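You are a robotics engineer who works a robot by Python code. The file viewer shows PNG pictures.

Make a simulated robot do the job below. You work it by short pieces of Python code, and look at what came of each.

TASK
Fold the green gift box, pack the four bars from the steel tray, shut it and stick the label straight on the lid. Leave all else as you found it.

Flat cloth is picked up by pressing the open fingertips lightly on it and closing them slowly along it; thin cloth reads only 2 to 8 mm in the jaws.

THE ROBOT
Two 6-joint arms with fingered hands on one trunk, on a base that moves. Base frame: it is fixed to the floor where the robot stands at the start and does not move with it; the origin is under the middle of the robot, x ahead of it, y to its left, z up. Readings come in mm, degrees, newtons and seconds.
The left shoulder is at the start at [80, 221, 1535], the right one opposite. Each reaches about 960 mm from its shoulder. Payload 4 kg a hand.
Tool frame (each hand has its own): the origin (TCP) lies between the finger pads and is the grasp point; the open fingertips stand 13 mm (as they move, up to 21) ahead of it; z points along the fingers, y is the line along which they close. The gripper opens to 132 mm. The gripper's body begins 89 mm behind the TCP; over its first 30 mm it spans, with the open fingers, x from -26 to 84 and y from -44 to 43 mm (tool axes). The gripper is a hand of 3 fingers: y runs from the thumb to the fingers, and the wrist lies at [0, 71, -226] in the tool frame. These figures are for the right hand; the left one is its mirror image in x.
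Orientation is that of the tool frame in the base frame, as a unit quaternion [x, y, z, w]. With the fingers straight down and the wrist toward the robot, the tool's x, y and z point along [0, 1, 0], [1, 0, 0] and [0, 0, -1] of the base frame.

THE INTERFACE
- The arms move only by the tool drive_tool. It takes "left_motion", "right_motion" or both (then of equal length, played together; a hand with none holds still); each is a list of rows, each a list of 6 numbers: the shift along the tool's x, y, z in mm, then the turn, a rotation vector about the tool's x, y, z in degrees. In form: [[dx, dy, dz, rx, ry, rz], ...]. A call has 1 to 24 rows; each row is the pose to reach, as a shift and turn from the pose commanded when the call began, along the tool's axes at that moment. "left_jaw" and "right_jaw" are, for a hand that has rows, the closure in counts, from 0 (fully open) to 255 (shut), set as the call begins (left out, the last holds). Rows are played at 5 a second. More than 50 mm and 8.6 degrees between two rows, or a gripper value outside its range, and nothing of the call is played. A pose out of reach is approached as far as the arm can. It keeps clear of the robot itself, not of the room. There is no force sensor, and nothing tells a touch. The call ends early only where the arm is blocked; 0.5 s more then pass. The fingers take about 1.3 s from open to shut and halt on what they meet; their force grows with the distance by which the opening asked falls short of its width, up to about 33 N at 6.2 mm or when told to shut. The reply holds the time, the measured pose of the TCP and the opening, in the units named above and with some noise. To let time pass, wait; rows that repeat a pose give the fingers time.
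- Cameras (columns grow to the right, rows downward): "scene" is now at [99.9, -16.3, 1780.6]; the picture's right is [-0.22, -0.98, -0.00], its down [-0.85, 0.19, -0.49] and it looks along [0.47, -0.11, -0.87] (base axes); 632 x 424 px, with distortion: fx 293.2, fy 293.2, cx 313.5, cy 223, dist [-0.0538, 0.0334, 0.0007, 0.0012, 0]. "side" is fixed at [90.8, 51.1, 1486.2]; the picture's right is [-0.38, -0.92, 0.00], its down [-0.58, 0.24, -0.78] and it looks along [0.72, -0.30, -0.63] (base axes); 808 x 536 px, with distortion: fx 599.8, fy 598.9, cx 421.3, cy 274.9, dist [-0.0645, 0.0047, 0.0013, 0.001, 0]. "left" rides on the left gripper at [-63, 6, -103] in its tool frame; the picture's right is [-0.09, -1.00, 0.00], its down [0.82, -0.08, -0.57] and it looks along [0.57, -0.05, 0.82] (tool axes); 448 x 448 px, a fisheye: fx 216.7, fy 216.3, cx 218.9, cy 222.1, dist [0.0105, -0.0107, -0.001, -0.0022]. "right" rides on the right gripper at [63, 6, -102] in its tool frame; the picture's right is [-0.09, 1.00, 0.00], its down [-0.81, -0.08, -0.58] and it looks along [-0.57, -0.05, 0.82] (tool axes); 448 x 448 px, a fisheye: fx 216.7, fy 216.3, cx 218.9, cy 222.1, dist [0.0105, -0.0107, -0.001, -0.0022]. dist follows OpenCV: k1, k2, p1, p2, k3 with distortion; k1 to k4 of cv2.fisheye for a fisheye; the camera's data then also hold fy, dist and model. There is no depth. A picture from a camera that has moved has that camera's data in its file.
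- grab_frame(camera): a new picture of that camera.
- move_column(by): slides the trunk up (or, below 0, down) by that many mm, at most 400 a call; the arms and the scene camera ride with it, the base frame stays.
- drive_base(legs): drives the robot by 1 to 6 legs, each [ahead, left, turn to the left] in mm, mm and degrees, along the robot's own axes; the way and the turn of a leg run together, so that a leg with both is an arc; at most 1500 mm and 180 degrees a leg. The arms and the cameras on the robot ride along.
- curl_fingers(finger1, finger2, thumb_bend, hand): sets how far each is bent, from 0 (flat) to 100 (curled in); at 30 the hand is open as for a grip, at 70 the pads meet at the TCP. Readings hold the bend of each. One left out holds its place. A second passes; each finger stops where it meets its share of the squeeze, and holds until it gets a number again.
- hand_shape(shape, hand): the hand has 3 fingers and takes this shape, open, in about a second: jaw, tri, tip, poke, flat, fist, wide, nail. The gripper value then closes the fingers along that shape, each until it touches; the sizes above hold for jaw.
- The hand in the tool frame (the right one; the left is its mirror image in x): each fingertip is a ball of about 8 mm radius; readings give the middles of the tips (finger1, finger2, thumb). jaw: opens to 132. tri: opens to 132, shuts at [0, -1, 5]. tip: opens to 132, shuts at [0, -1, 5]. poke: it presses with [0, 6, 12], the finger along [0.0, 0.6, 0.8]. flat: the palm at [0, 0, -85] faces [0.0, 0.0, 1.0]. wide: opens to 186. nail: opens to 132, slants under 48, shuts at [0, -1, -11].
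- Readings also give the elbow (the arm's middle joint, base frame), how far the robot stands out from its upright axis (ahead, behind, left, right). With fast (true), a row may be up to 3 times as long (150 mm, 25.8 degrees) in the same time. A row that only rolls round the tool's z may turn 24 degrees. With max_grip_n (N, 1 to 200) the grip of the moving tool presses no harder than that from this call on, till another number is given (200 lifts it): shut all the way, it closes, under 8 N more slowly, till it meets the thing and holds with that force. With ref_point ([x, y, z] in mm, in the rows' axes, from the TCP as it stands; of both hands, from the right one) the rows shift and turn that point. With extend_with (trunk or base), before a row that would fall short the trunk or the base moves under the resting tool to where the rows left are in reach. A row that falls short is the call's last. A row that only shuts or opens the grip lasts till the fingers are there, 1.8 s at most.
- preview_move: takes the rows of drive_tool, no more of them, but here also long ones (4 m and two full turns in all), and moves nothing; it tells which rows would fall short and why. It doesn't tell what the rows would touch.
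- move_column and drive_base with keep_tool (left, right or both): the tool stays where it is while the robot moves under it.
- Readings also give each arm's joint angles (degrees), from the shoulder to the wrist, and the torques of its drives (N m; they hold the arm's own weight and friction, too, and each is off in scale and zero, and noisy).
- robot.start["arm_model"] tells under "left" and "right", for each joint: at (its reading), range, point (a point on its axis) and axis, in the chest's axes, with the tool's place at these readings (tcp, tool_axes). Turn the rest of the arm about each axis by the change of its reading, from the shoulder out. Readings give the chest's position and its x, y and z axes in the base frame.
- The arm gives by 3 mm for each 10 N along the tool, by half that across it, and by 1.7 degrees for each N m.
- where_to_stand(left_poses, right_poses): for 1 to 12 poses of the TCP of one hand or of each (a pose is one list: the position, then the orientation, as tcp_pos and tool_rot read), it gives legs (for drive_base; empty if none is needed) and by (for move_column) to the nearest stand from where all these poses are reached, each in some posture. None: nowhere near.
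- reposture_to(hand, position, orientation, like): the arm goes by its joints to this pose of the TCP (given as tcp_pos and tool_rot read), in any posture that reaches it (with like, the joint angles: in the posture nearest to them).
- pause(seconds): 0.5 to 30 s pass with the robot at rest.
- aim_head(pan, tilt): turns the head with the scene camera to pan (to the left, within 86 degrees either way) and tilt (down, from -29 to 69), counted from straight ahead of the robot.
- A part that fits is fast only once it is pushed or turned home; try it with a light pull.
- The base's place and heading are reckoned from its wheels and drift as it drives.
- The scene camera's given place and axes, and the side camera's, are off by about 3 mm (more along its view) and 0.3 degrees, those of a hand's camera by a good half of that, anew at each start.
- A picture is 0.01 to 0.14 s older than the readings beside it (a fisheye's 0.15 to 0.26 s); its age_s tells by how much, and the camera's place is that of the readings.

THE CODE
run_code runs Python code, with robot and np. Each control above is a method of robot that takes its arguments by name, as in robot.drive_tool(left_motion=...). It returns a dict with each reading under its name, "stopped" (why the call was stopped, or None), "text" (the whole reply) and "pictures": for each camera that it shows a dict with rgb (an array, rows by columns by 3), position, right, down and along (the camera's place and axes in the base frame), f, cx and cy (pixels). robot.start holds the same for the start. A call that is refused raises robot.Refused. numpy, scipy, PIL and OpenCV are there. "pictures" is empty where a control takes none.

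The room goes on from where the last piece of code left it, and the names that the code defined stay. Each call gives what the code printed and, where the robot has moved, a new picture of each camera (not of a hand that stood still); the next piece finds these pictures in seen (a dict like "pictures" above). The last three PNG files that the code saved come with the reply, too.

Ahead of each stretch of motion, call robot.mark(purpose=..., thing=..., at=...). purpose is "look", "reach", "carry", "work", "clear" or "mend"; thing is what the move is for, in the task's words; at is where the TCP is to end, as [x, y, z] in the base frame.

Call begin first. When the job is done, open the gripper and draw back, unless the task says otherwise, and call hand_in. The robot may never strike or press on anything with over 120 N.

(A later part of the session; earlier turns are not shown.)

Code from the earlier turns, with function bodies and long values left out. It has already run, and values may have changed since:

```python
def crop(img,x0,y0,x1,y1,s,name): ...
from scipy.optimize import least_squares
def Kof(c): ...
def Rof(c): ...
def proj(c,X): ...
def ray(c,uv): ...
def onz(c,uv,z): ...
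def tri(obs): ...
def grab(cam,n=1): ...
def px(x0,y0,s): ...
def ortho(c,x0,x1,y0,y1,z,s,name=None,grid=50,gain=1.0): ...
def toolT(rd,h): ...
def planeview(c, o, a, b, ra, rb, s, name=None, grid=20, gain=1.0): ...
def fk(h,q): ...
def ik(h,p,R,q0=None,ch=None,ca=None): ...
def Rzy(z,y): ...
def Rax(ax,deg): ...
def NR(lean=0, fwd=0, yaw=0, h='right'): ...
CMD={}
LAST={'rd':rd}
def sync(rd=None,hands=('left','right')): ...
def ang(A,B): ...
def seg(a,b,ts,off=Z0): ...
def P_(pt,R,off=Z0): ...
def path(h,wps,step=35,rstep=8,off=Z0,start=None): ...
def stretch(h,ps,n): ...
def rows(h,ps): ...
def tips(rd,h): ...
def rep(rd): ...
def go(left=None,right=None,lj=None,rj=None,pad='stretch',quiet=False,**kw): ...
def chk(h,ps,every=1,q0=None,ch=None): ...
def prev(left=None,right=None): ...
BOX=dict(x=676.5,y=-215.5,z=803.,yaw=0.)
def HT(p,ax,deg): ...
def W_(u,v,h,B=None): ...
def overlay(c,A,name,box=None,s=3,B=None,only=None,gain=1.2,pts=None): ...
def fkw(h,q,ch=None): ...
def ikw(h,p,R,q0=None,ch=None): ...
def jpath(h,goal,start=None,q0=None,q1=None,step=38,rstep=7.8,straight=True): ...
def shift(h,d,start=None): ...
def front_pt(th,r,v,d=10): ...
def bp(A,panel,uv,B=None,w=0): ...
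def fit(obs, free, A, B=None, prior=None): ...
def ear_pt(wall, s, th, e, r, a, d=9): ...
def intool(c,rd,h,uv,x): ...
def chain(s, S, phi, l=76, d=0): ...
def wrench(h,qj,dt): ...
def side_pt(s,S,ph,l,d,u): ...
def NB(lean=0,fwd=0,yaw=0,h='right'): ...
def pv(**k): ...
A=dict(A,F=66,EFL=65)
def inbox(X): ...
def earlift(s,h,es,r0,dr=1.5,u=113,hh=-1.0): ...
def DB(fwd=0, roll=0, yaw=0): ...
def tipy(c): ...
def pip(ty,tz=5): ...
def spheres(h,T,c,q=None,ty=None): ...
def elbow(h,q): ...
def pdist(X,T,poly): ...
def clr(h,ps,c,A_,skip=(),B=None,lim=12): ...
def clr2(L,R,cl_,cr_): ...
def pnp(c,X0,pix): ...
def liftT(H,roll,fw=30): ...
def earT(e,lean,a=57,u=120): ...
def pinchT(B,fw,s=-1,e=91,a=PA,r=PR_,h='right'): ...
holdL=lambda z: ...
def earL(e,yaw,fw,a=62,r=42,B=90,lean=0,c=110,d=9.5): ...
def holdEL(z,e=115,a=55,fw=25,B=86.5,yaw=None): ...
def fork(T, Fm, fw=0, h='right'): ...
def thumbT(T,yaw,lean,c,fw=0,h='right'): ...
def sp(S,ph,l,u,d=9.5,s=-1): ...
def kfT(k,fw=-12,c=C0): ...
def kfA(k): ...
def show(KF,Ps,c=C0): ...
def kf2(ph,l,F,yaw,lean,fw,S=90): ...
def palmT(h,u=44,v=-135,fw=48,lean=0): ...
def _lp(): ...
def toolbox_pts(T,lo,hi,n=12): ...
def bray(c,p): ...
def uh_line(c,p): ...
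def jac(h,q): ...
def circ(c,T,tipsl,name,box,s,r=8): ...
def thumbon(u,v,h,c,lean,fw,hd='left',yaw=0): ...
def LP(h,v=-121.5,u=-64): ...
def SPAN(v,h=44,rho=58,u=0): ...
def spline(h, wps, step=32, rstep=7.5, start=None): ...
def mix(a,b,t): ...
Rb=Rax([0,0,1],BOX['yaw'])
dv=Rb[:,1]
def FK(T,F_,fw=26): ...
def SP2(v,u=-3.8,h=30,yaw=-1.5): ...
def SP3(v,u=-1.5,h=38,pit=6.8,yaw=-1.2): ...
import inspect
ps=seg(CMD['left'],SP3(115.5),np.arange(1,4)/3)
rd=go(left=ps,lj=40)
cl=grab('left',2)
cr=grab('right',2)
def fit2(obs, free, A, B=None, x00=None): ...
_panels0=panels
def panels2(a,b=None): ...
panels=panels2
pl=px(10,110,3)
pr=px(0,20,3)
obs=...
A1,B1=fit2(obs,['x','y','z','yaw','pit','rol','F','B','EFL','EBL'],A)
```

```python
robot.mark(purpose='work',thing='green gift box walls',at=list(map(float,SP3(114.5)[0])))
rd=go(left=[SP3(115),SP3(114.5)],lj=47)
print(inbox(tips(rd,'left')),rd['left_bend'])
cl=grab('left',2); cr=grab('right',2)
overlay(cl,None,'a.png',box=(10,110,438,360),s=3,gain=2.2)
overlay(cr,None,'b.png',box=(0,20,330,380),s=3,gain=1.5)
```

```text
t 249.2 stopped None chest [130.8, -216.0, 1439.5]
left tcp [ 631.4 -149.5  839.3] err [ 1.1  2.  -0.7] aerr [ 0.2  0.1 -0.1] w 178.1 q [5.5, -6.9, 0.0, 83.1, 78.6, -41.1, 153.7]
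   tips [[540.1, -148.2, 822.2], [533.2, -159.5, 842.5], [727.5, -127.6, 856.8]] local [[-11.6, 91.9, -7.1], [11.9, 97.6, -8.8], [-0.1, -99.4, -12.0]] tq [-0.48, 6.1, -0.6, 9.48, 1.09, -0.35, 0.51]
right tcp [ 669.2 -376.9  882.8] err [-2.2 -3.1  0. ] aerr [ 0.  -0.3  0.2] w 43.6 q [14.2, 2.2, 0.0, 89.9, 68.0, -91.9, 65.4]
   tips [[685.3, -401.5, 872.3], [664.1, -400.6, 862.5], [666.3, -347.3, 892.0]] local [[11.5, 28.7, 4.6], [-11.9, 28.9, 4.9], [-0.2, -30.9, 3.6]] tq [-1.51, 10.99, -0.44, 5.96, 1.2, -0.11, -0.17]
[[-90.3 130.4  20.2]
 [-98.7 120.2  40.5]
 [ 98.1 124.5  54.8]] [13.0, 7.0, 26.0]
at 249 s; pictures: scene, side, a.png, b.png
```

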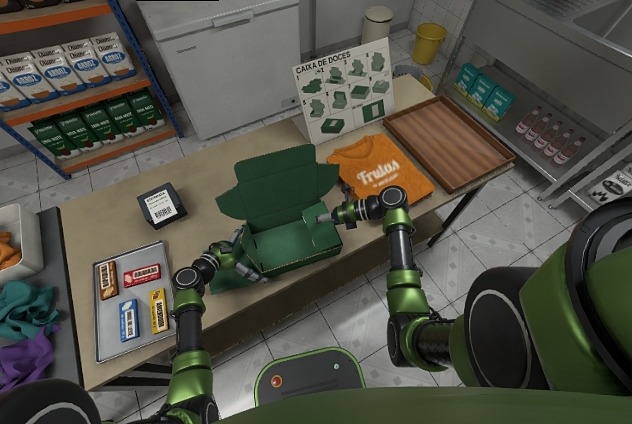

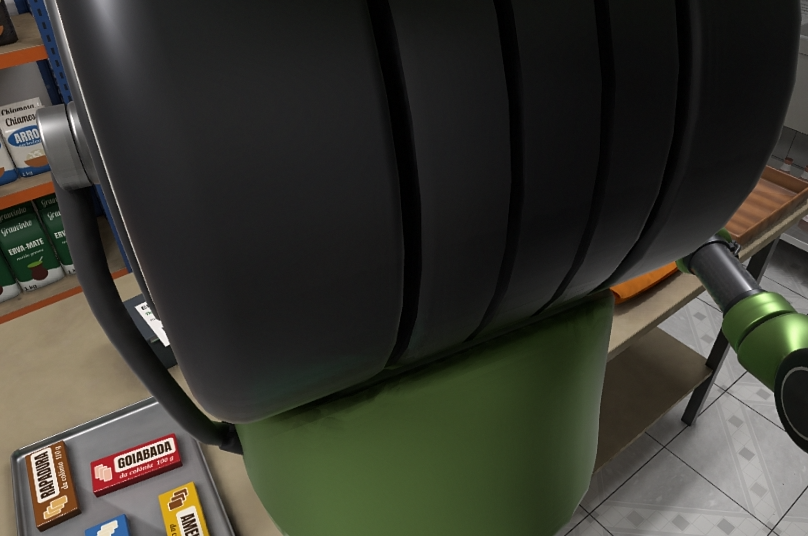

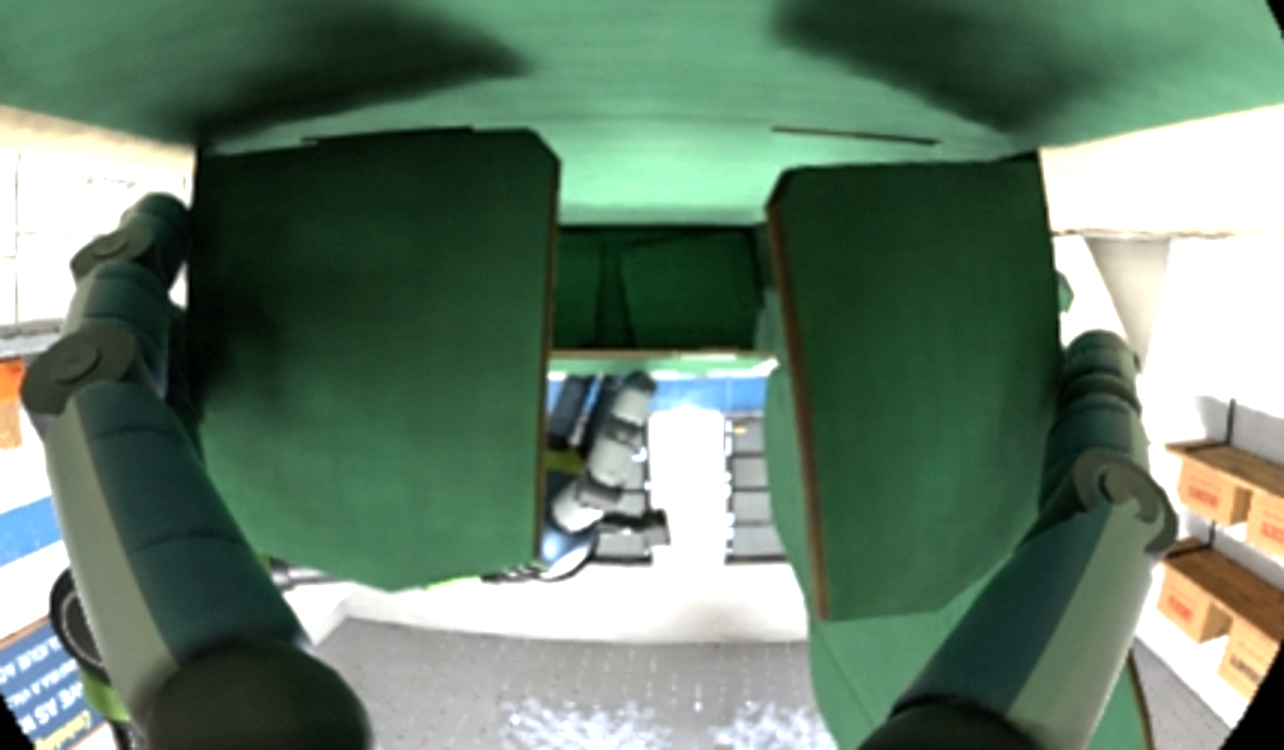

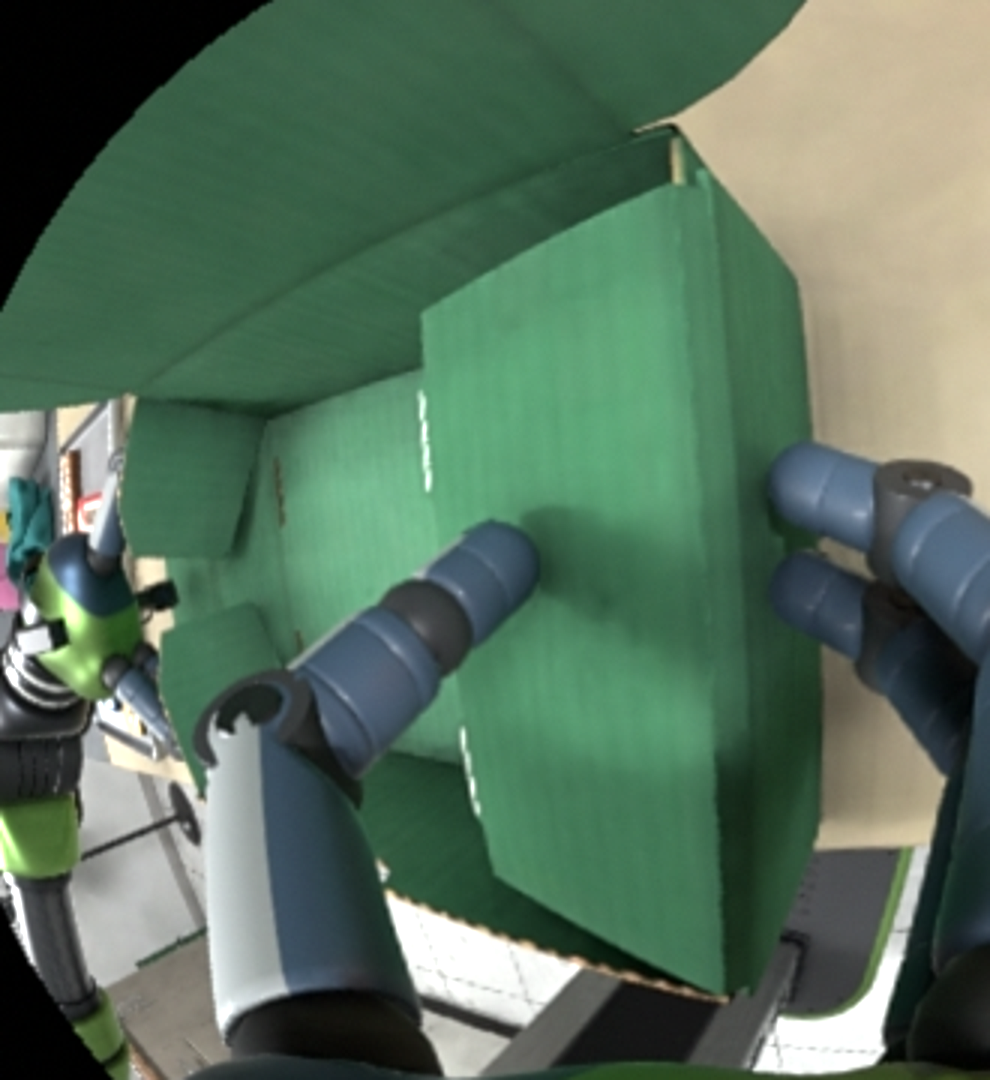

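```python
for c in (60,100,130,165):
    S,N=spheres('left',(np.zeros(3),np.eye(3)),c)
    print(c); print([(n,s.round(0).tolist()) for s,n in zip(S,N) if (c==130 or 'th' in n.lower())])
```

```text
60
[('th0', [0.0, -58.0, 5.0, 8.0]), ('th1', [0.0, -60.0, -8.0, 8.0]), ('th2', [0.0, -62.0, -20.0, 9.0]), ('th3', [0.0, -64.0, -33.0, 10.0]), ('th4', [0.0, -66.0, -45.0, 12.0]), ('th5', [0.0, -55.0, -60.0, 12.0]), ('th6', [0.0, -44.0, -74.0, 12.0]), ('th7', [0.0, -33.0, -88.0, 14.0])]
100
[('th0', [0.0, -48.0, 5.0, 8.0]), ('th1', [0.0, -52.0, -7.0, 8.0]), ('th2', [0.0, -56.0, -19.0, 9.0]), ('th3', [0.0, -60.0, -31.0, 10.0]), ('th4', [0.0, -64.0, -44.0, 12.0]), ('th5', [0.0, -53.0, -59.0, 12.0]), ('th6', [0.0, -43.0, -73.0, 12.0]), ('th7', [0.0, -33.0, -88.0, 14.0])]
130
[('f10', [12.0, 40.0, 5.0, 8.0]), ('f11', [12.0, 45.0, -7.0, 8.0]), ('f12', [12.0, 51.0, -18.0, 9.0]), ('f13', [12.0, 56.0, -30.0, 10.0]), ('f14', [12.0, 61.0, -42.0, 12.0]), ('f15', [12.0, 51.0, -57.0, 12.0]), ('f16', [12.0, 42.0, -73.0, 12.0]), ('f17', [12.0, 33.0, -88.0, 14.0]), ('f20', [-12.0, 40.0, 5.0, 8.0]), ('f21', [-12.0, 45.0, -7.0, 8.0]), ('f22', [-12.0, 51.0, -18.0, 9.0]), ('f23', [-12.0, 56.0, -30.0, 10.0]), ('f24', [-12.0, 61.0, -42.0, 12.0]), ('f25', [-12.0, 51.0, -57.0, 12.0]), ('f26', [-12.0, 42.0, -73.0, 12.0]), ('f27', [-12.0, 33.0, -88.0, 14.0]), ('th0', [0.0, -40.0, 5.0, 8.0]), ('th1', [0.0, -45.0, -7.0, 8.0]), ('th2', [0.0, -51.0, -18.0, 9.0]), ('th3', [0.0, -56.0, -30.0, 10.0]), ('th4', [0.0, -61.0, -42.0, 12.0]), ('th5', [0.0, -51.0, -57.0, 12.0]), ('th6', [0.0, -42.0, -73.0, 12.0]), ('th7', [0.0, -33.0, -88.0, 14.0]), ('palm', [0.0, 17.0, -108.0, 27.0]), ('palm', [0.0, -17.0, -108.0, 27.0]), ('body', [0.0, 15.0, -145.0, 42.0]), ('cam', [-63.0, 6.0, -108.0, 22.0]), ('cam', [-45.0, 6.0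, -115.0, 20.0]), ('neck', [0.0, 45.0, -185.0, 42.0]), ('wrist', [0.0, 71.0, -226.0, 50.0])]
165
[('th0', [0.0, -31.0, 5.0, 8.0]), ('th1', [0.0, -38.0, -6.0, 8.0]), ('th2', [0.0, -44.0, -17.0, 9.0]), ('th3', [0.0, -50.0, -28.0, 10.0]), ('th4', [0.0, -56.0, -39.0, 12.0]), ('th5', [0.0, -48.0, -56.0, 12.0]), ('th6', [0.0, -41.0, -72.0, 12.0]), ('th7', [0.0, -33.0, -88.0, 14.0])]
at 249 s; pictures: none, as the robot has not moved
```

```python
def linkpt(c,back=12):
    t=np.array([tipy(c),5.]); P=pip(tipy(c)); return t+(P-t)/np.linalg.norm(P-t)*back
def EP(c,v,h,u=0,roll=80,back=12,dh=0,yaw=0):
    # left hand, flipped and nearly level: thumb link and finger1 link cross the ears at (u+-y, v), their axes at height h (thumb dh higher)
    y,z=linkpt(c,back); T=np.array([0,-y-1,z]); F=np.array([-12,y,z])
    R0=Rax([0,0,1],yaw)@DB(0,-roll,0)@Rax([0,0,1],180); best=None
    for a in np.arange(-20,20,.05):
        R=R0@Rax([0,0,1],a); e=abs((R@(T-F))[2]-dh)
        if best is None or e<best[0]: best=(e,R,a)
    return P_(W_(u,v,h),best[1],(T+F)/2)
A2=dict(A,F=78,B=78,EFL=70,EBL=64)
for c,h in((115,100),(115,90),(178,82)):
    T=EP(c,145,h); S,N=spheres('left',T,c); print(c,linkpt(c),inbox(T[0]),[(n,inbox(s[:3]).round(0).tolist()) for s,n in zip(S,N) if n in('f10','f11','f20','th0','th1','th4','cam','wrist')]); q,e=ikw('left',*T); print(q,e)
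ps=path('left',[SP2(120,u=0,h=31),SP2(155,u=0,h=33)])
chk('left',ps)
ps2=spline('left',[EP(115,165,75,roll=72),EP(115,150,103)],start=ps[-1]); chk('left',ps2); clr('left',[ps[-1]],0,A2,lim=25); clr('left',ps2,115,A2,lim=25)
clr('left',[EP(178,145,82)],178,dict(A2,F=90,B=90),lim=25)
```

```text
115 [48.5 -6.2] [[  0.2 137.8 104.8]] [('f10', [[-42.0, 130.0, 121.0]]), ('f11', [[-47.0, 142.0, 124.0]]), ('f20', [[-45.0, 134.0, 98.0]]), ('th0', [[44.0, 134.0, 99.0]]), ('th1', [[49.0, 146.0, 100.0]]), ('th4', [[62.0, 181.0, 105.0]]), ('cam', [[-13.0, 255.0, 63.0]]), ('cam', [[-11.0, 259.0, 82.0]]), ('wrist', [[-70.0, 359.0, 153.0]])]
[ 13.6  -5.3   0.   82.9  84.4 -53.1 172. ] 1.5840090538707463
115 [48.5 -6.2] [[  0.2 137.8  94.8]] [('f10', [[-42.0, 130.0, 111.0]]), ('f11', [[-47.0, 142.0, 114.0]]), ('f20', [[-45.0, 134.0, 88.0]]), ('th0', [[44.0, 134.0, 89.0]]), ('th1', [[49.0, 146.0, 90.0]]), ('th4', [[62.0, 181.0, 95.0]]), ('cam', [[-13.0, 255.0, 53.0]]), ('cam', [[-11.0, 259.0, 72.0]]), ('wrist', [[-70.0, 359.0, 143.0]])]
[ 13.5  -4.8   0.   81.   85.  -52.9 170.6] 3.6382998733665174e-13
178 [34.2 -5.2] [[  0.5 138.8  87. ]] [('f10', [[-25.0, 131.0, 102.0]]), ('f11', [[-32.0, 142.0, 105.0]]), ('f20', [[-29.0, 135.0, 79.0]]), ('th0', [[28.0, 135.0, 81.0]]), ('th1', [[35.0, 146.0, 82.0]]), ('th4', [[54.0, 178.0, 85.0]]), ('cam', [[-16.0, 256.0, 46.0]]), ('cam', [[-13.0, 260.0, 64.0]]), ('wrist', [[-69.0, 359.0, 138.0]])]
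[ 13.6  -4.3   0.   79.3  84.3 -52.7 172. ] 2.066343479983392
left 3 rows; worst 0.0 qmin [  6.3  -4.5   0.   80.8  71.4 -49.5 161.3] qmax [ 12.4  -4.4   0.   81.2  71.5 -43.9 163.4] end [ 12.4  -4.4   0.   81.2  71.4 -49.5 161.3]
left 3 rows; worst 2.6 qmin [ 14.2  -5.3   0.   82.5  73.7 -54.1 166.9] qmax [ 15.5  -4.8   0.   83.7  84.3 -51.8 172. ] end [ 14.4  -5.3   0.   83.3  84.3 -54.1 172. ]
left clear {'F': (17.4, 0, 'f10'), 'B': (18.2, 0, 'th0'), 'EFL': (6.1, 0, 'f10'), 'EBL': (6.5, 0, 'th0'), 'SL': (11.1, 0, 'f20'), 'IL': (9.4, 0, 'cam'), 'table': (12.4, 0, 'cam')}
left clear {'EFL': (-5.6, 0, 'f10'), 'EBL': (-5.5, 1, 'th0'), 'IL': (19.2, 0, 'cam'), 'table': (22.2, 0, 'cam')}
left clear {'EFL': (-0.6, 0, 'f21'), 'EBL': (-1.1, 0, 'th1'), 'IL': (22.6, 0, 'cam')}
at 249 s; pictures: none, as the robot has not moved
```

```python
for roll in (74,77,80):
  for yaw in (-12,-6,0,6,12):
    out=[]
    for c,h in((115,100),(178,82)):
        q,e=ikw('left',*EP(c,145,h,roll=roll,yaw=yaw)); out.append((q.round(0).tolist(),round(e,1)))
    print(roll,yaw,out)
```

```text
74 -12 [([14.0, 1.0, 0.0, 80.0, 76.0, -64.0, 172.0], np.float64(2.7)), ([14.0, 2.0, 0.0, 77.0, 76.0, -63.0, 172.0], np.float64(3.1))]
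74 -6 [([13.0, -3.0, 0.0, 83.0, 78.0, -58.0, 172.0], np.float64(6.8)), ([13.0, -2.0, 0.0, 80.0, 78.0, -57.0, 172.0], np.float64(7.4))]
74 0 [([13.0, -6.0, 0.0, 86.0, 80.0, -52.0, 172.0], np.float64(10.1)), ([13.0, -5.0, 0.0, 82.0, 80.0, -51.0, 172.0], np.float64(10.8))]
74 6 [([12.0, -9.0, 0.0, 89.0, 82.0, -45.0, 172.0], np.float64(12.4)), ([12.0, -9.0, 0.0, 85.0, 82.0, -44.0, 172.0], np.float64(13.1))]
74 12 [([10.0, -13.0, 0.0, 91.0, 84.0, -37.0, 172.0], np.float64(13.9)), ([10.0, -12.0, 0.0, 88.0, 84.0, -36.0, 172.0], np.float64(14.5))]
77 -12 [([14.0, 1.0, 0.0, 78.0, 79.0, -65.0, 172.0], np.float64(0.0)), ([14.0, 2.0, 0.0, 75.0, 78.0, -64.0, 172.0], np.float64(0.0))]
77 -6 [([14.0, -2.0, 0.0, 81.0, 80.0, -59.0, 172.0], np.float64(3.2)), ([14.0, -1.0, 0.0, 78.0, 80.0, -58.0, 172.0], np.float64(3.6))]
77 0 [([13.0, -6.0, 0.0, 84.0, 82.0, -52.0, 172.0], np.float64(5.8)), ([13.0, -5.0, 0.0, 81.0, 82.0, -52.0, 172.0], np.float64(6.4))]
77 6 [([12.0, -9.0, 0.0, 87.0, 84.0, -45.0, 172.0], np.float64(7.5)), ([12.0, -8.0, 0.0, 84.0, 84.0, -45.0, 172.0], np.float64(8.2))]
77 12 [([10.0, -12.0, 0.0, 90.0, 86.0, -38.0, 172.0], np.float64(8.4)), ([10.0, -11.0, 0.0, 86.0, 86.0, -37.0, 172.0], np.float64(9.0))]
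80 -12 [([14.0, 2.0, 0.0, 75.0, 82.0, -65.0, 170.0], np.float64(0.0)), ([14.0, 3.0, 0.0, 72.0, 81.0, -65.0, 170.0], np.float64(0.0))]
80 -6 [([14.0, -2.0, 0.0, 80.0, 83.0, -60.0, 172.0], np.float64(0.0)), ([14.0, -1.0, 0.0, 76.0, 82.0, -59.0, 172.0], np.float64(0.0))]
80 0 [([14.0, -5.0, 0.0, 83.0, 84.0, -53.0, 172.0], np.float64(1.6)), ([14.0, -4.0, 0.0, 79.0, 84.0, -53.0, 172.0], np.float64(2.1))]
80 6 [([12.0, -9.0, 0.0, 86.0, 86.0, -46.0, 172.0], np.float64(2.7)), ([12.0, -8.0, 0.0, 82.0, 86.0, -46.0, 172.0], np.float64(3.3))]
80 12 [([10.0, -12.0, 0.0, 89.0, 88.0, -38.0, 172.0], np.float64(2.9)), ([11.0, -11.0, 0.0, 85.0, 89.0, -38.0, 172.0], np.float64(3.5))]
at 249 s; pictures: none, as the robot has not moved
```

```python
T1=(W_(0,168,40),Rax([0,0,1],-2)@DB(0,-64,0)@Rax([0,0,1],180))
ps=path('left',[SP3(121,h=35,pit=4.5),T1],step=30); chk('left',ps); clr('left',[T1],0,A2,lim=25)
robot.mark(purpose='mend',thing='green gift box walls',at=list(map(float,T1[0])))
rd=go(left=ps,lj=0,quiet=True)
rd=robot.hand_shape(shape='jaw',hand='left'); LAST['rd']=rd; rep(rd)
cl=grab('left',3); cr=grab('right',3)
overlay(cl,A2,'a.png',box=(60,100,400,340),s=4,gain=2.2)
overlay(cr,A2,'b.png',box=(0,20,330,380),s=3,gain=1.5)
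```

```text
left 3 rows; worst 0.0 qmin [  6.4  -6.    0.   78.9  76.  -54.  156.8] qmax [ 15.9  -3.4   0.   82.2  76.1 -42.3 158.7] end [ 15.9  -3.4   0.   78.9  76.  -54.  158.7]
left clear {'EFL': (19.0, 0, 'f10'), 'EBL': (16.8, 0, 'th0'), 'SL': (18.0, 0, 'f20'), 'IL': (7.8, 0, 'cam'), 'table': (10.7, 0, 'cam')}
t 251.3 stopped None chest [130.8, -215.8, 1439.5]
left tcp [627.  -94.6 842.3] err [2.8 3.7 0.3] aerr [-0.1  0.2 -0.2] w 132.0 q [16.4, -3.5, 0.0, 79.2, 75.9, -54.7, 158.7]
   tips [[552.1, -101.3, 829.8], [552.9, -111.9, 850.7], [702.6, -90.0, 840.4]] local [[-11.9, 75.2, 4.6], [11.5, 75.5, 5.0], [-0.1, -75.7, 3.6]] tq [1.48, 5.88, -0.7, 9.29, 1.05, -0.29, 0.41]
right tcp [ 669.2 -376.4  882.8] err [-2.2 -2.6  0. ] aerr [ 0.3 -0.3  0.2] w 44.4 q [14.1, 2.2, 0.0, 89.9, 68.1, -91.9, 65.4]
   tips [[685.3, -401.0, 872.2], [664.1, -401.0, 861.9], [667.2, -346.9, 892.4]] local [[11.5, 28.7, 4.6], [-12.0, 30.0, 4.9], [0.7, -30.9, 3.7]] tq [-0.67, 10.68, -0.56, 5.89, 0.84, -0.04, -0.13]
at 251 s; pictures: scene, left, side, a.png, b.png
```

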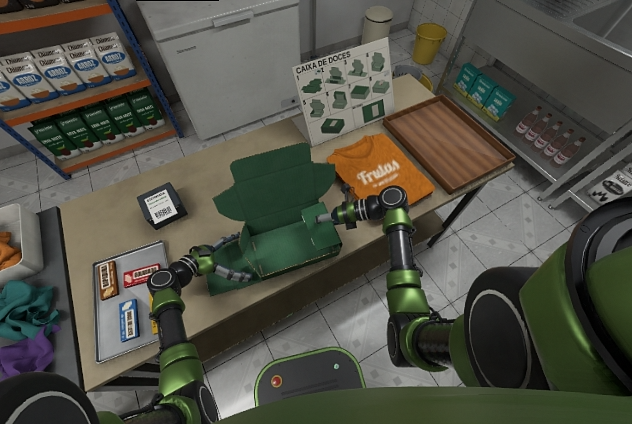

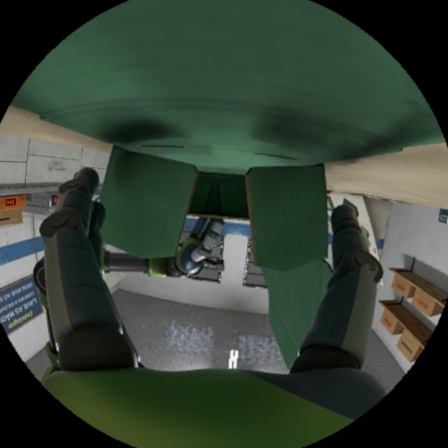

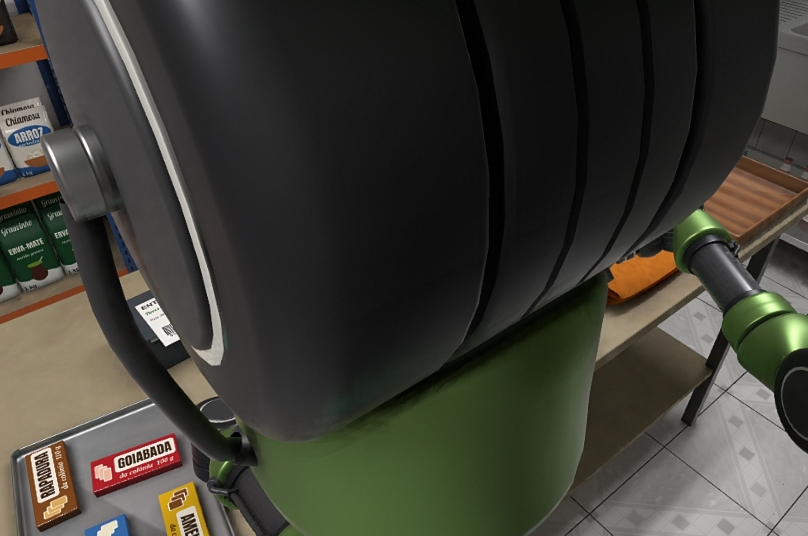

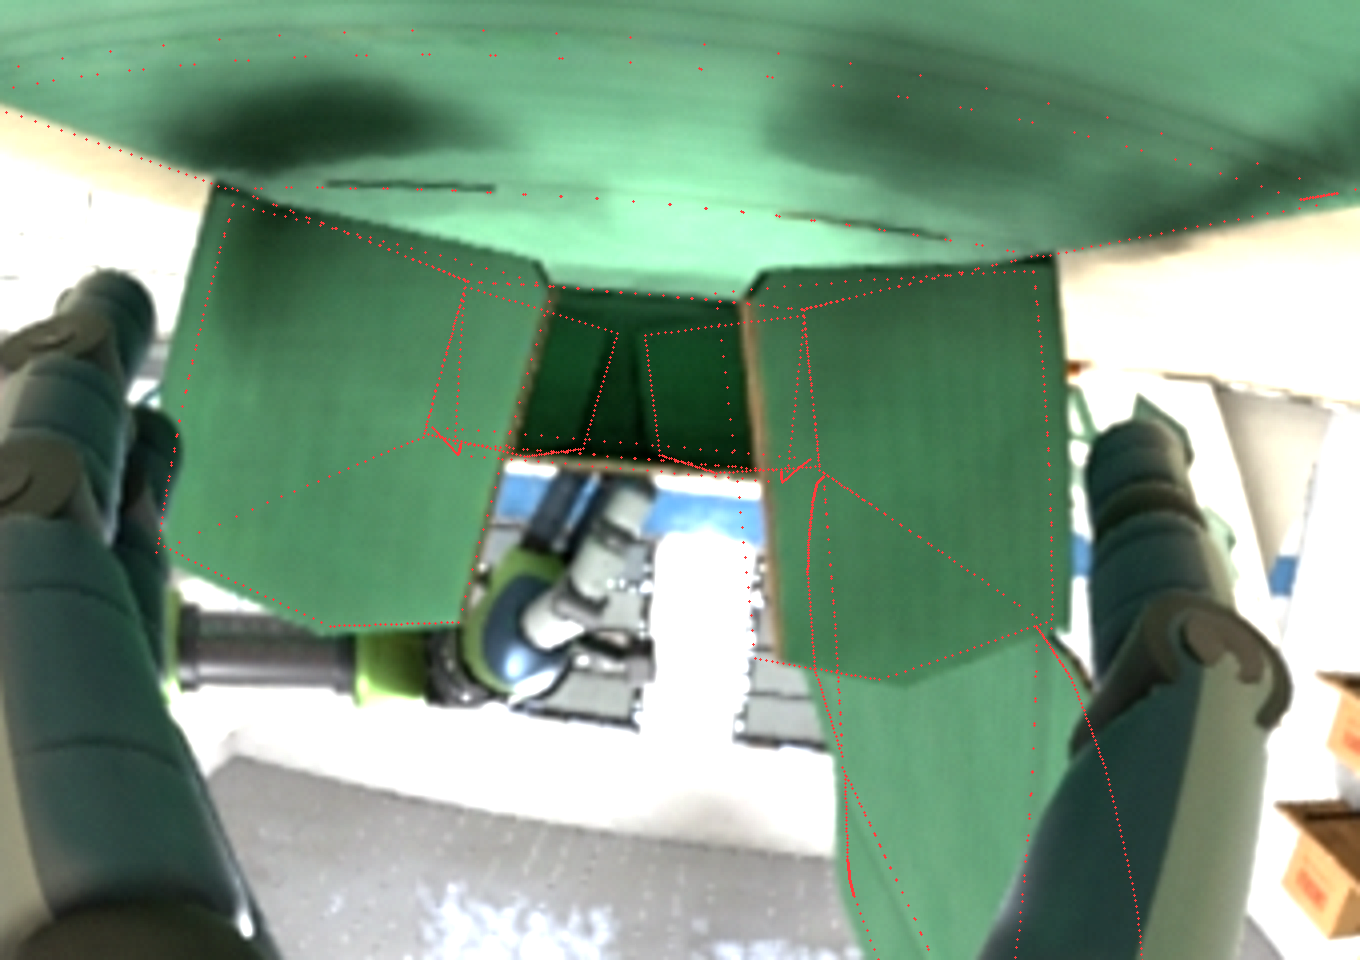

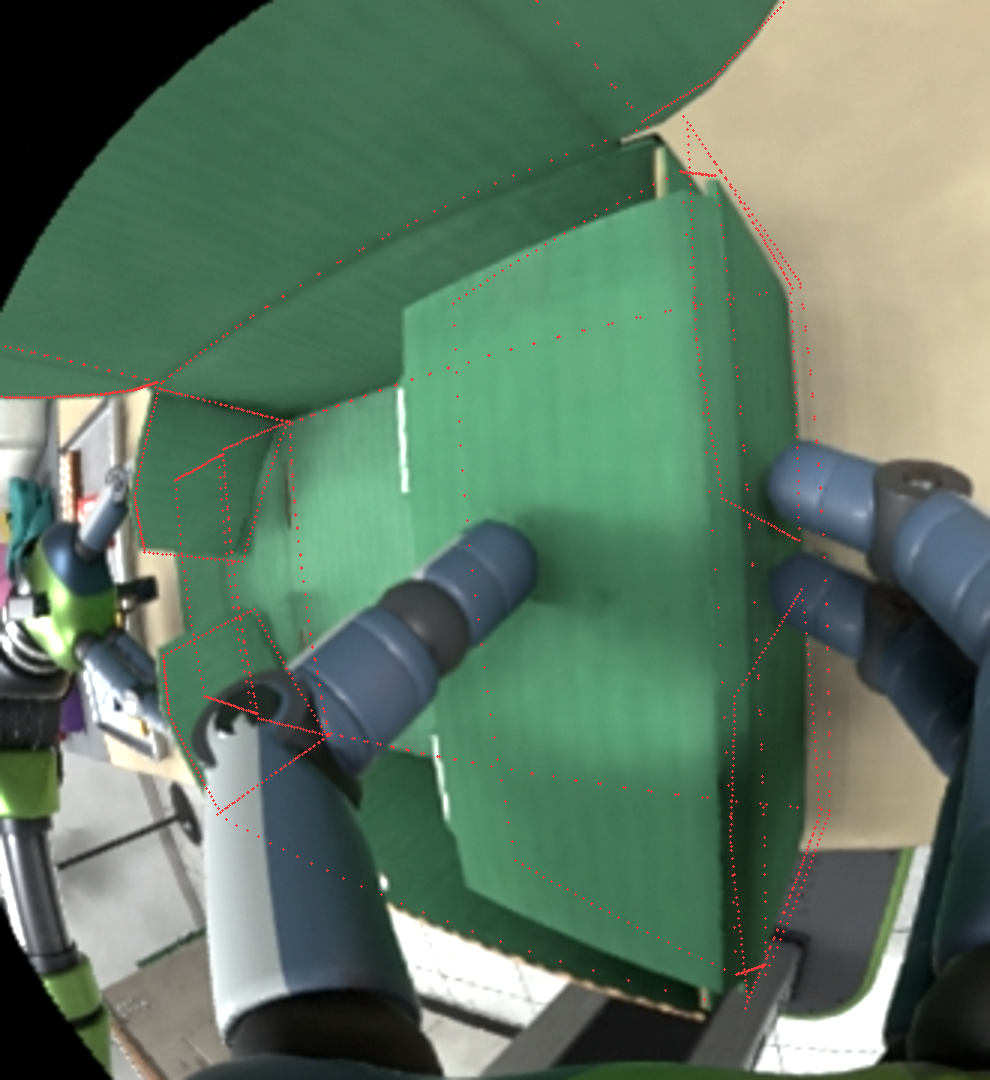

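```python
pl=px(60,100,4); pr=px(0,20,3)
obs=[(cl,'base',(-82,126),pl(217,180)),(cl,'base',(82,126),pl(1055,255)),
(cl,'base',(-61,121.5),pl(327,183)),(cl,'base',(-27,121.5),pl(495,188)),(cl,'base',(27,121.5),pl(778,214)),(cl,'base',(61,121.5),pl(948,238)),
(cl,'F',((-81,126),(-160,126)),pl(170,360)),(cl,'B',(160,126),pl(1066,627)),
(cl,'EFL',(-143,202),pl(462,625)),(cl,'EBL',(143,202),pl(780,662)),(cl,'EFL',(-155,176),pl(322,635)),(cl,'EBL',(155,176),pl(903,686)),
(cr,'B',(160,-125),pr(657,135)),(cr,'B',(160,125),pr(150,388)),(cr,'base',(81,125),pr(280,422)),(cr,'F',(-160,-125),pr(708,1020)),(cr,'F',((-160,-125),(-160,125)),pr(400,907)),
(cr,'SR',(82.5,-127.5),pr(790,290)),(cr,'SR',(-82.5,-127.5),pr(805,835)),(cr,'SR',(82.5,-207.5),pr(715,182)),(cr,'IR',(76.5,-290.5),pr(405,310)),(cr,'IR',(-76.5,-290.5),pr(467,885))]
A1,B1=fit2(obs,['x','y','yaw','F','B','EFL','EBL','SR','IR'],A)
overlay(cl,A1,'a.png',box=(60,100,400,340),s=4,gain=2.2,B=B1)
overlay(cr,A1,'b.png',box=(0,20,330,380),s=3,gain=1.5,B=B1)
PP=panels(A1,B1); g=lambda pn,uv:PP[pn][0][:3,:3]@[uv[0],uv[1],0]+PP[pn][0][:3,3]
print(inbox(np.array([g('EFL',(-155,176)),g('EBL',(155,176))])))
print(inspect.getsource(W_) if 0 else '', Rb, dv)
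```

```text
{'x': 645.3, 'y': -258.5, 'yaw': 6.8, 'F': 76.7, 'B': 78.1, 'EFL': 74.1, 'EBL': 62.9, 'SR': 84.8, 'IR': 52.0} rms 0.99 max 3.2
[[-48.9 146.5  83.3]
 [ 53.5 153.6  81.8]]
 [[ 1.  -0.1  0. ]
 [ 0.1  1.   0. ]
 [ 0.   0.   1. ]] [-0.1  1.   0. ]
at 251 s; pictures: a.png, b.png
```

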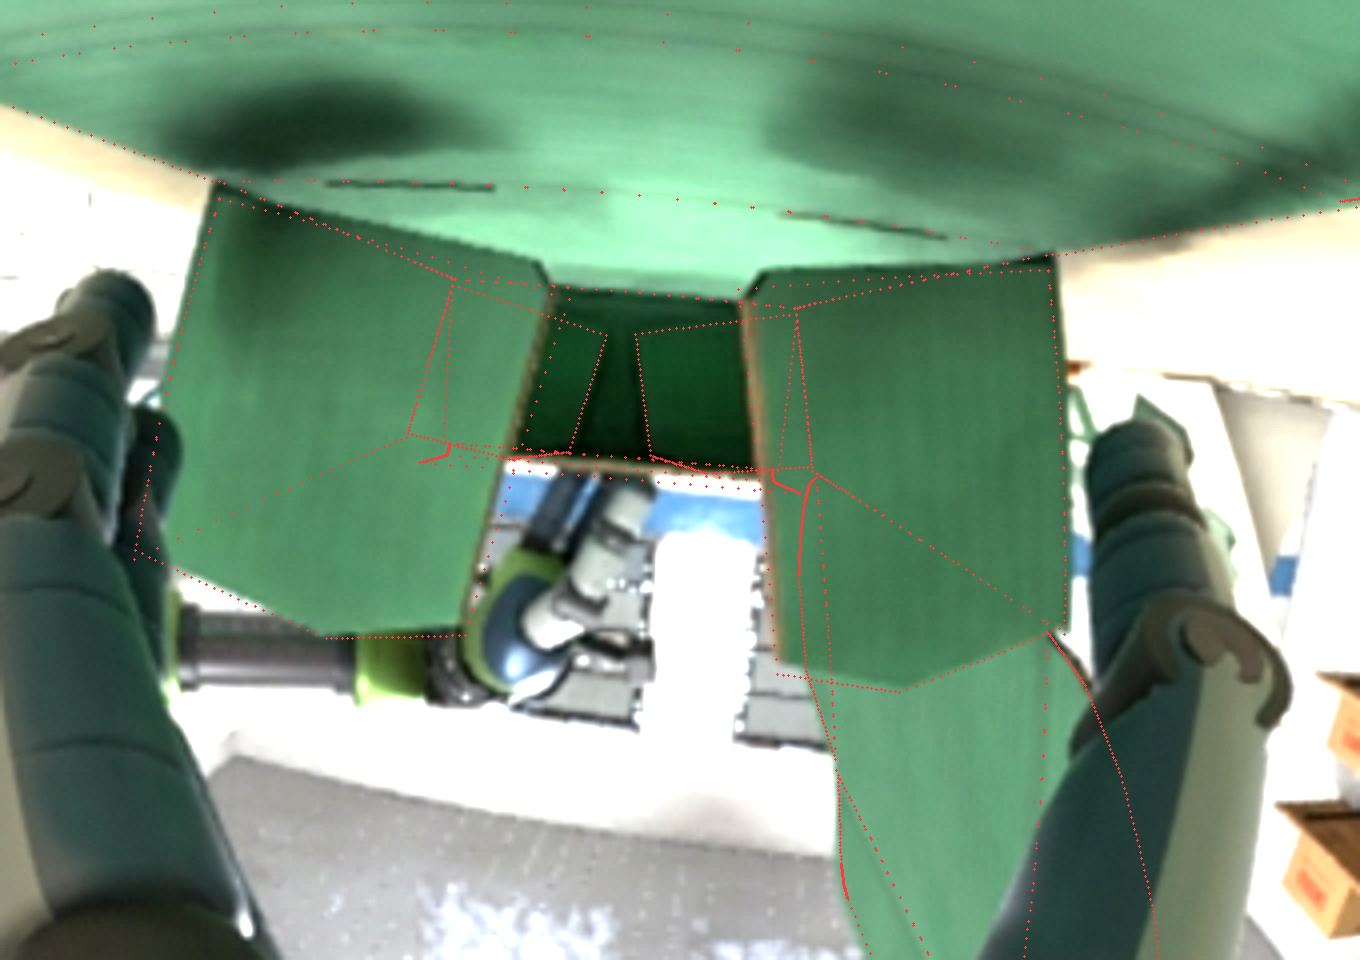

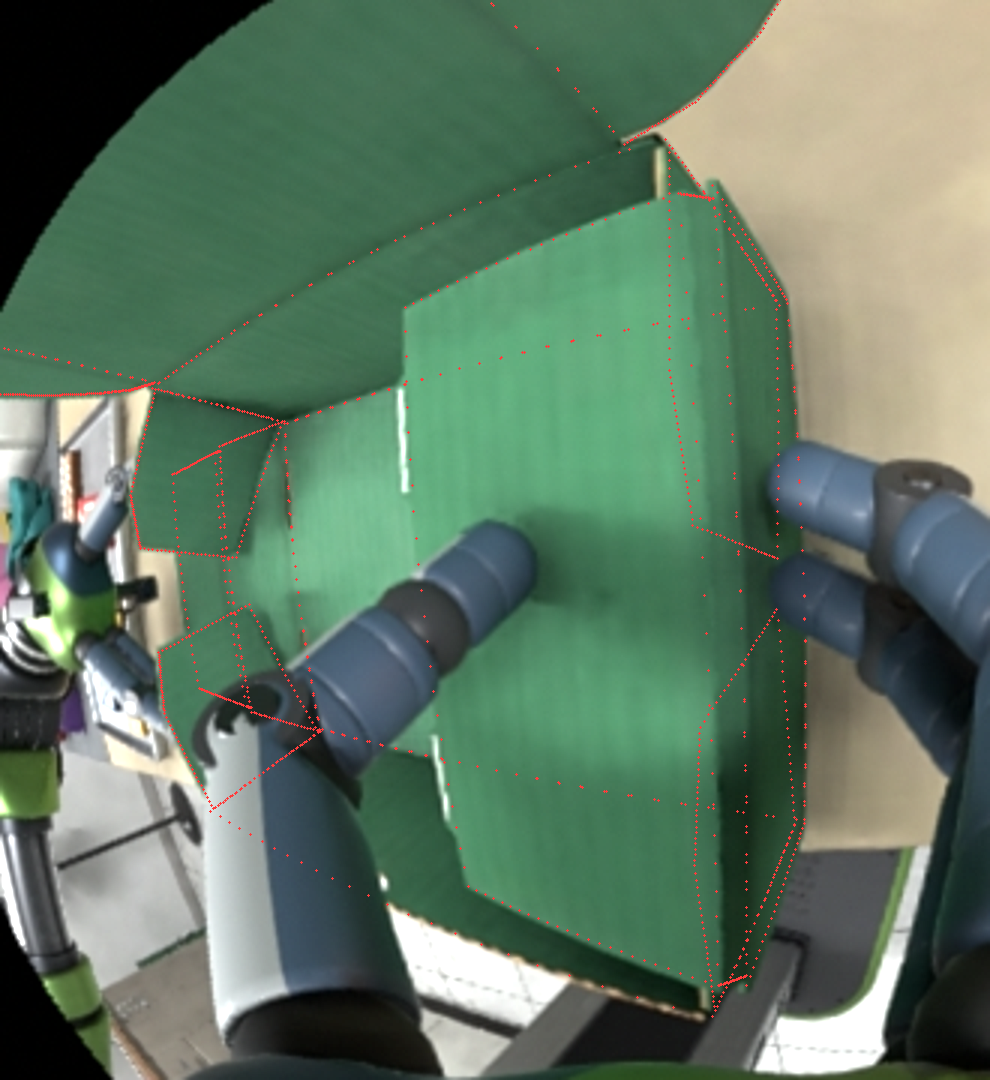

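```python
def setbox(B):
    global Rb,dv
    for k in('x','y','yaw'): BOX[k]=float(B[k])
    Rb=Rax([0,0,1],BOX['yaw']); dv=Rb@np.array([0,1.,0])
setbox(B1); A.update(A1)
print(inbox(np.array([g('EFL',(-155,176)),g('EBL',(155,176))])), W_(0,100,0))
EQ=lambda c,h,v=139: EP(c,v,h,u=-.5,roll=85,back=14,yaw=4,dh=-1)
p1=spline('left',[EP(40,172,70,roll=75,yaw=1,dh=-8),EP(40,162,103,roll=85,yaw=4)],step=30); chk('left',p1); clr('left',p1,40,A,lim=15)
p2=path('left',[EQ(91,99),EQ(91,92),EQ(91,87.5)],start=p1[-1],step=20); chk('left',p2); clr('left',p2[:-2],91,A,lim=15); clr('left',p2[-1:],91,A,lim=15)
chk('left',[EQ(170,81)]); clr('left',[EQ(170,81)],170,dict(A,F=90,B=90),lim=15); pv(left=p1+p2+[EQ(170,81)])
```

```text
[[-50.3 138.9  83.3]
 [ 51.9 148.3  81.8]] [ 633.4 -159.2  802. ]
left 4 rows; worst 0.0 qmin [ 17.1  -5.3   0.   78.9  77.1 -56.2 163.9] qmax [ 18.4  -3.3   0.   80.   91.5 -55.1 169.8] end [ 17.7  -5.3   0.   80.   91.5 -55.7 167.4]
left clear {'EFL': (7.7, 1, 'f10'), 'EBL': (8.0, 2, 'th0'), 'IL': (11.0, 0, 'cam'), 'table': (14.0, 0, 'cam')}
left 4 rows; worst 0.0 qmin [ 13.4  -5.7   0.   77.2  91.7 -53.6 165.8] qmax [ 15.5  -4.9   0.   80.1  93.6 -51.4 168.5] end [ 13.4  -4.9   0.   77.2  93.6 -51.5 165.8]
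left clear {'EFL': (7.6, 0, 'f20'), 'EBL': (8.5, 1, 'th1')}
left clear {'EFL': (-3.0, 0, 'f21'), 'EBL': (-1.6, 0, 'th1')}
left 1 rows; worst 0.0 qmin [ 13.5  -4.6   0.   76.4  91.4 -51.2 169.1] qmax [ 13.5  -4.6   0.   76.4  91.4 -51.2 169.1] end [ 13.5  -4.6   0.   76.4  91.4 -51.2 169.1]
left clear {'EFL': (-2.3, 0, 'f21'), 'EBL': (-1.3, 0, 'th2'), 'IL': (12.0, 0, 'cam'), 'table': (15.0, 0, 'cam')}
every row is in reach
at 251 s; pictures: scene, side
```

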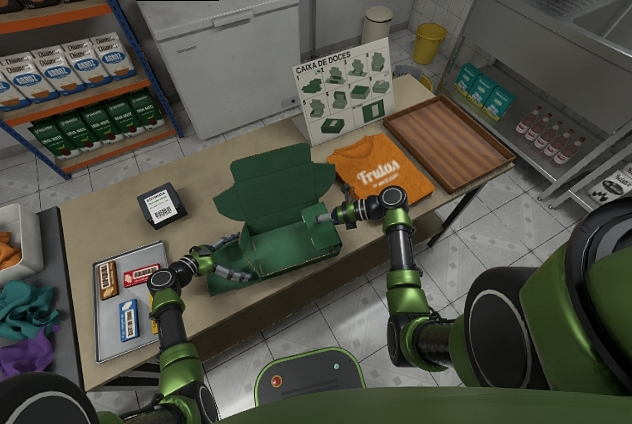

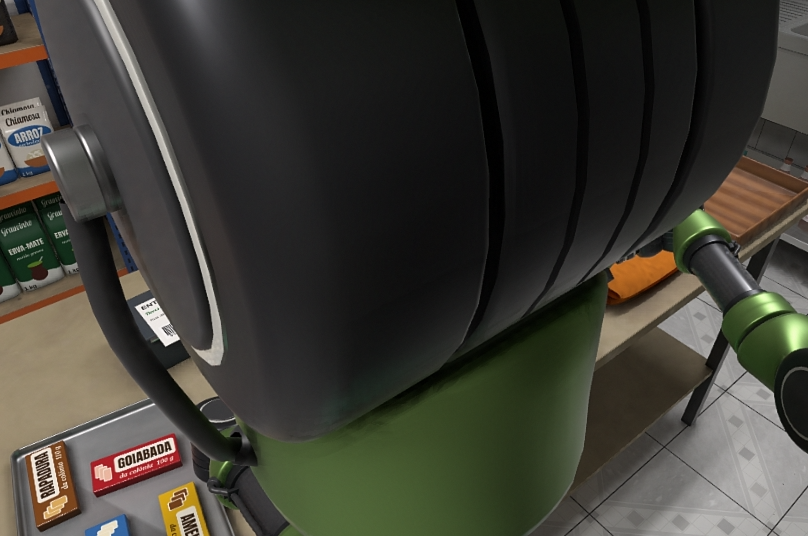

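```python
robot.mark(purpose='reach',thing='green gift box ears',at=list(map(float,p2[-1][0])))
go(left=p1,lj=40,quiet=True)
rd=go(left=p2,lj=91)
print(inbox(tips(rd,'left')))
cl=grab('left',2); cr=grab('right',2)
overlay(cl,None,'a.png',box=(60,120,400,400),s=3,gain=2.2)
overlay(cr,None,'b.png',box=(0,20,330,380),s=3,gain=1.5)
```

```text
t 254.0 stopped None chest [130.3, -215.9, 1439.6]
left tcp [ 631.4 -129.4  894.7] err [ 1.2 -0.1 -0.1] aerr [ 0.1 -0.2 -0.2] w 85.1 q [13.4, -5.1, 0.0, 77.6, 93.6, -51.8, 165.7]
   tips [[583.3, -143.8, 887.6], [585.6, -145.8, 912.6], [681.2, -123.3, 888.1]] local [[-12.3, 48.8, 5.9], [12.9, 49.8, 6.0], [-0.5, -50.5, 3.8]] tq [1.41, 5.34, -0.7, 8.8, 0.8, -0.22, 0.33]
right tcp [ 669.  -376.6  883.2] err [-2.4 -2.8  0.4] aerr [ 0.3 -0.3  0.2] w 42.4 q [14.2, 2.2, 0.0, 89.9, 68.1, -91.9, 65.4]
   tips [[685.1, -401.2, 872.6], [663.9, -401.2, 862.3], [667.6, -346.8, 891.7]] local [[11.5, 28.7, 4.6], [-12.0, 30.0, 4.9], [0.8, -30.6, 5.0]] tq [-0.94, 10.65, -0.42, 5.39, 0.73, 0.0, -0.15]
[[-47.9 121.2  85.6]
 [-45.9 119.  110.6]
 [ 51.7 129.9  86.1]]
at 254 s; pictures: scene, left, side, a.png, b.png
```

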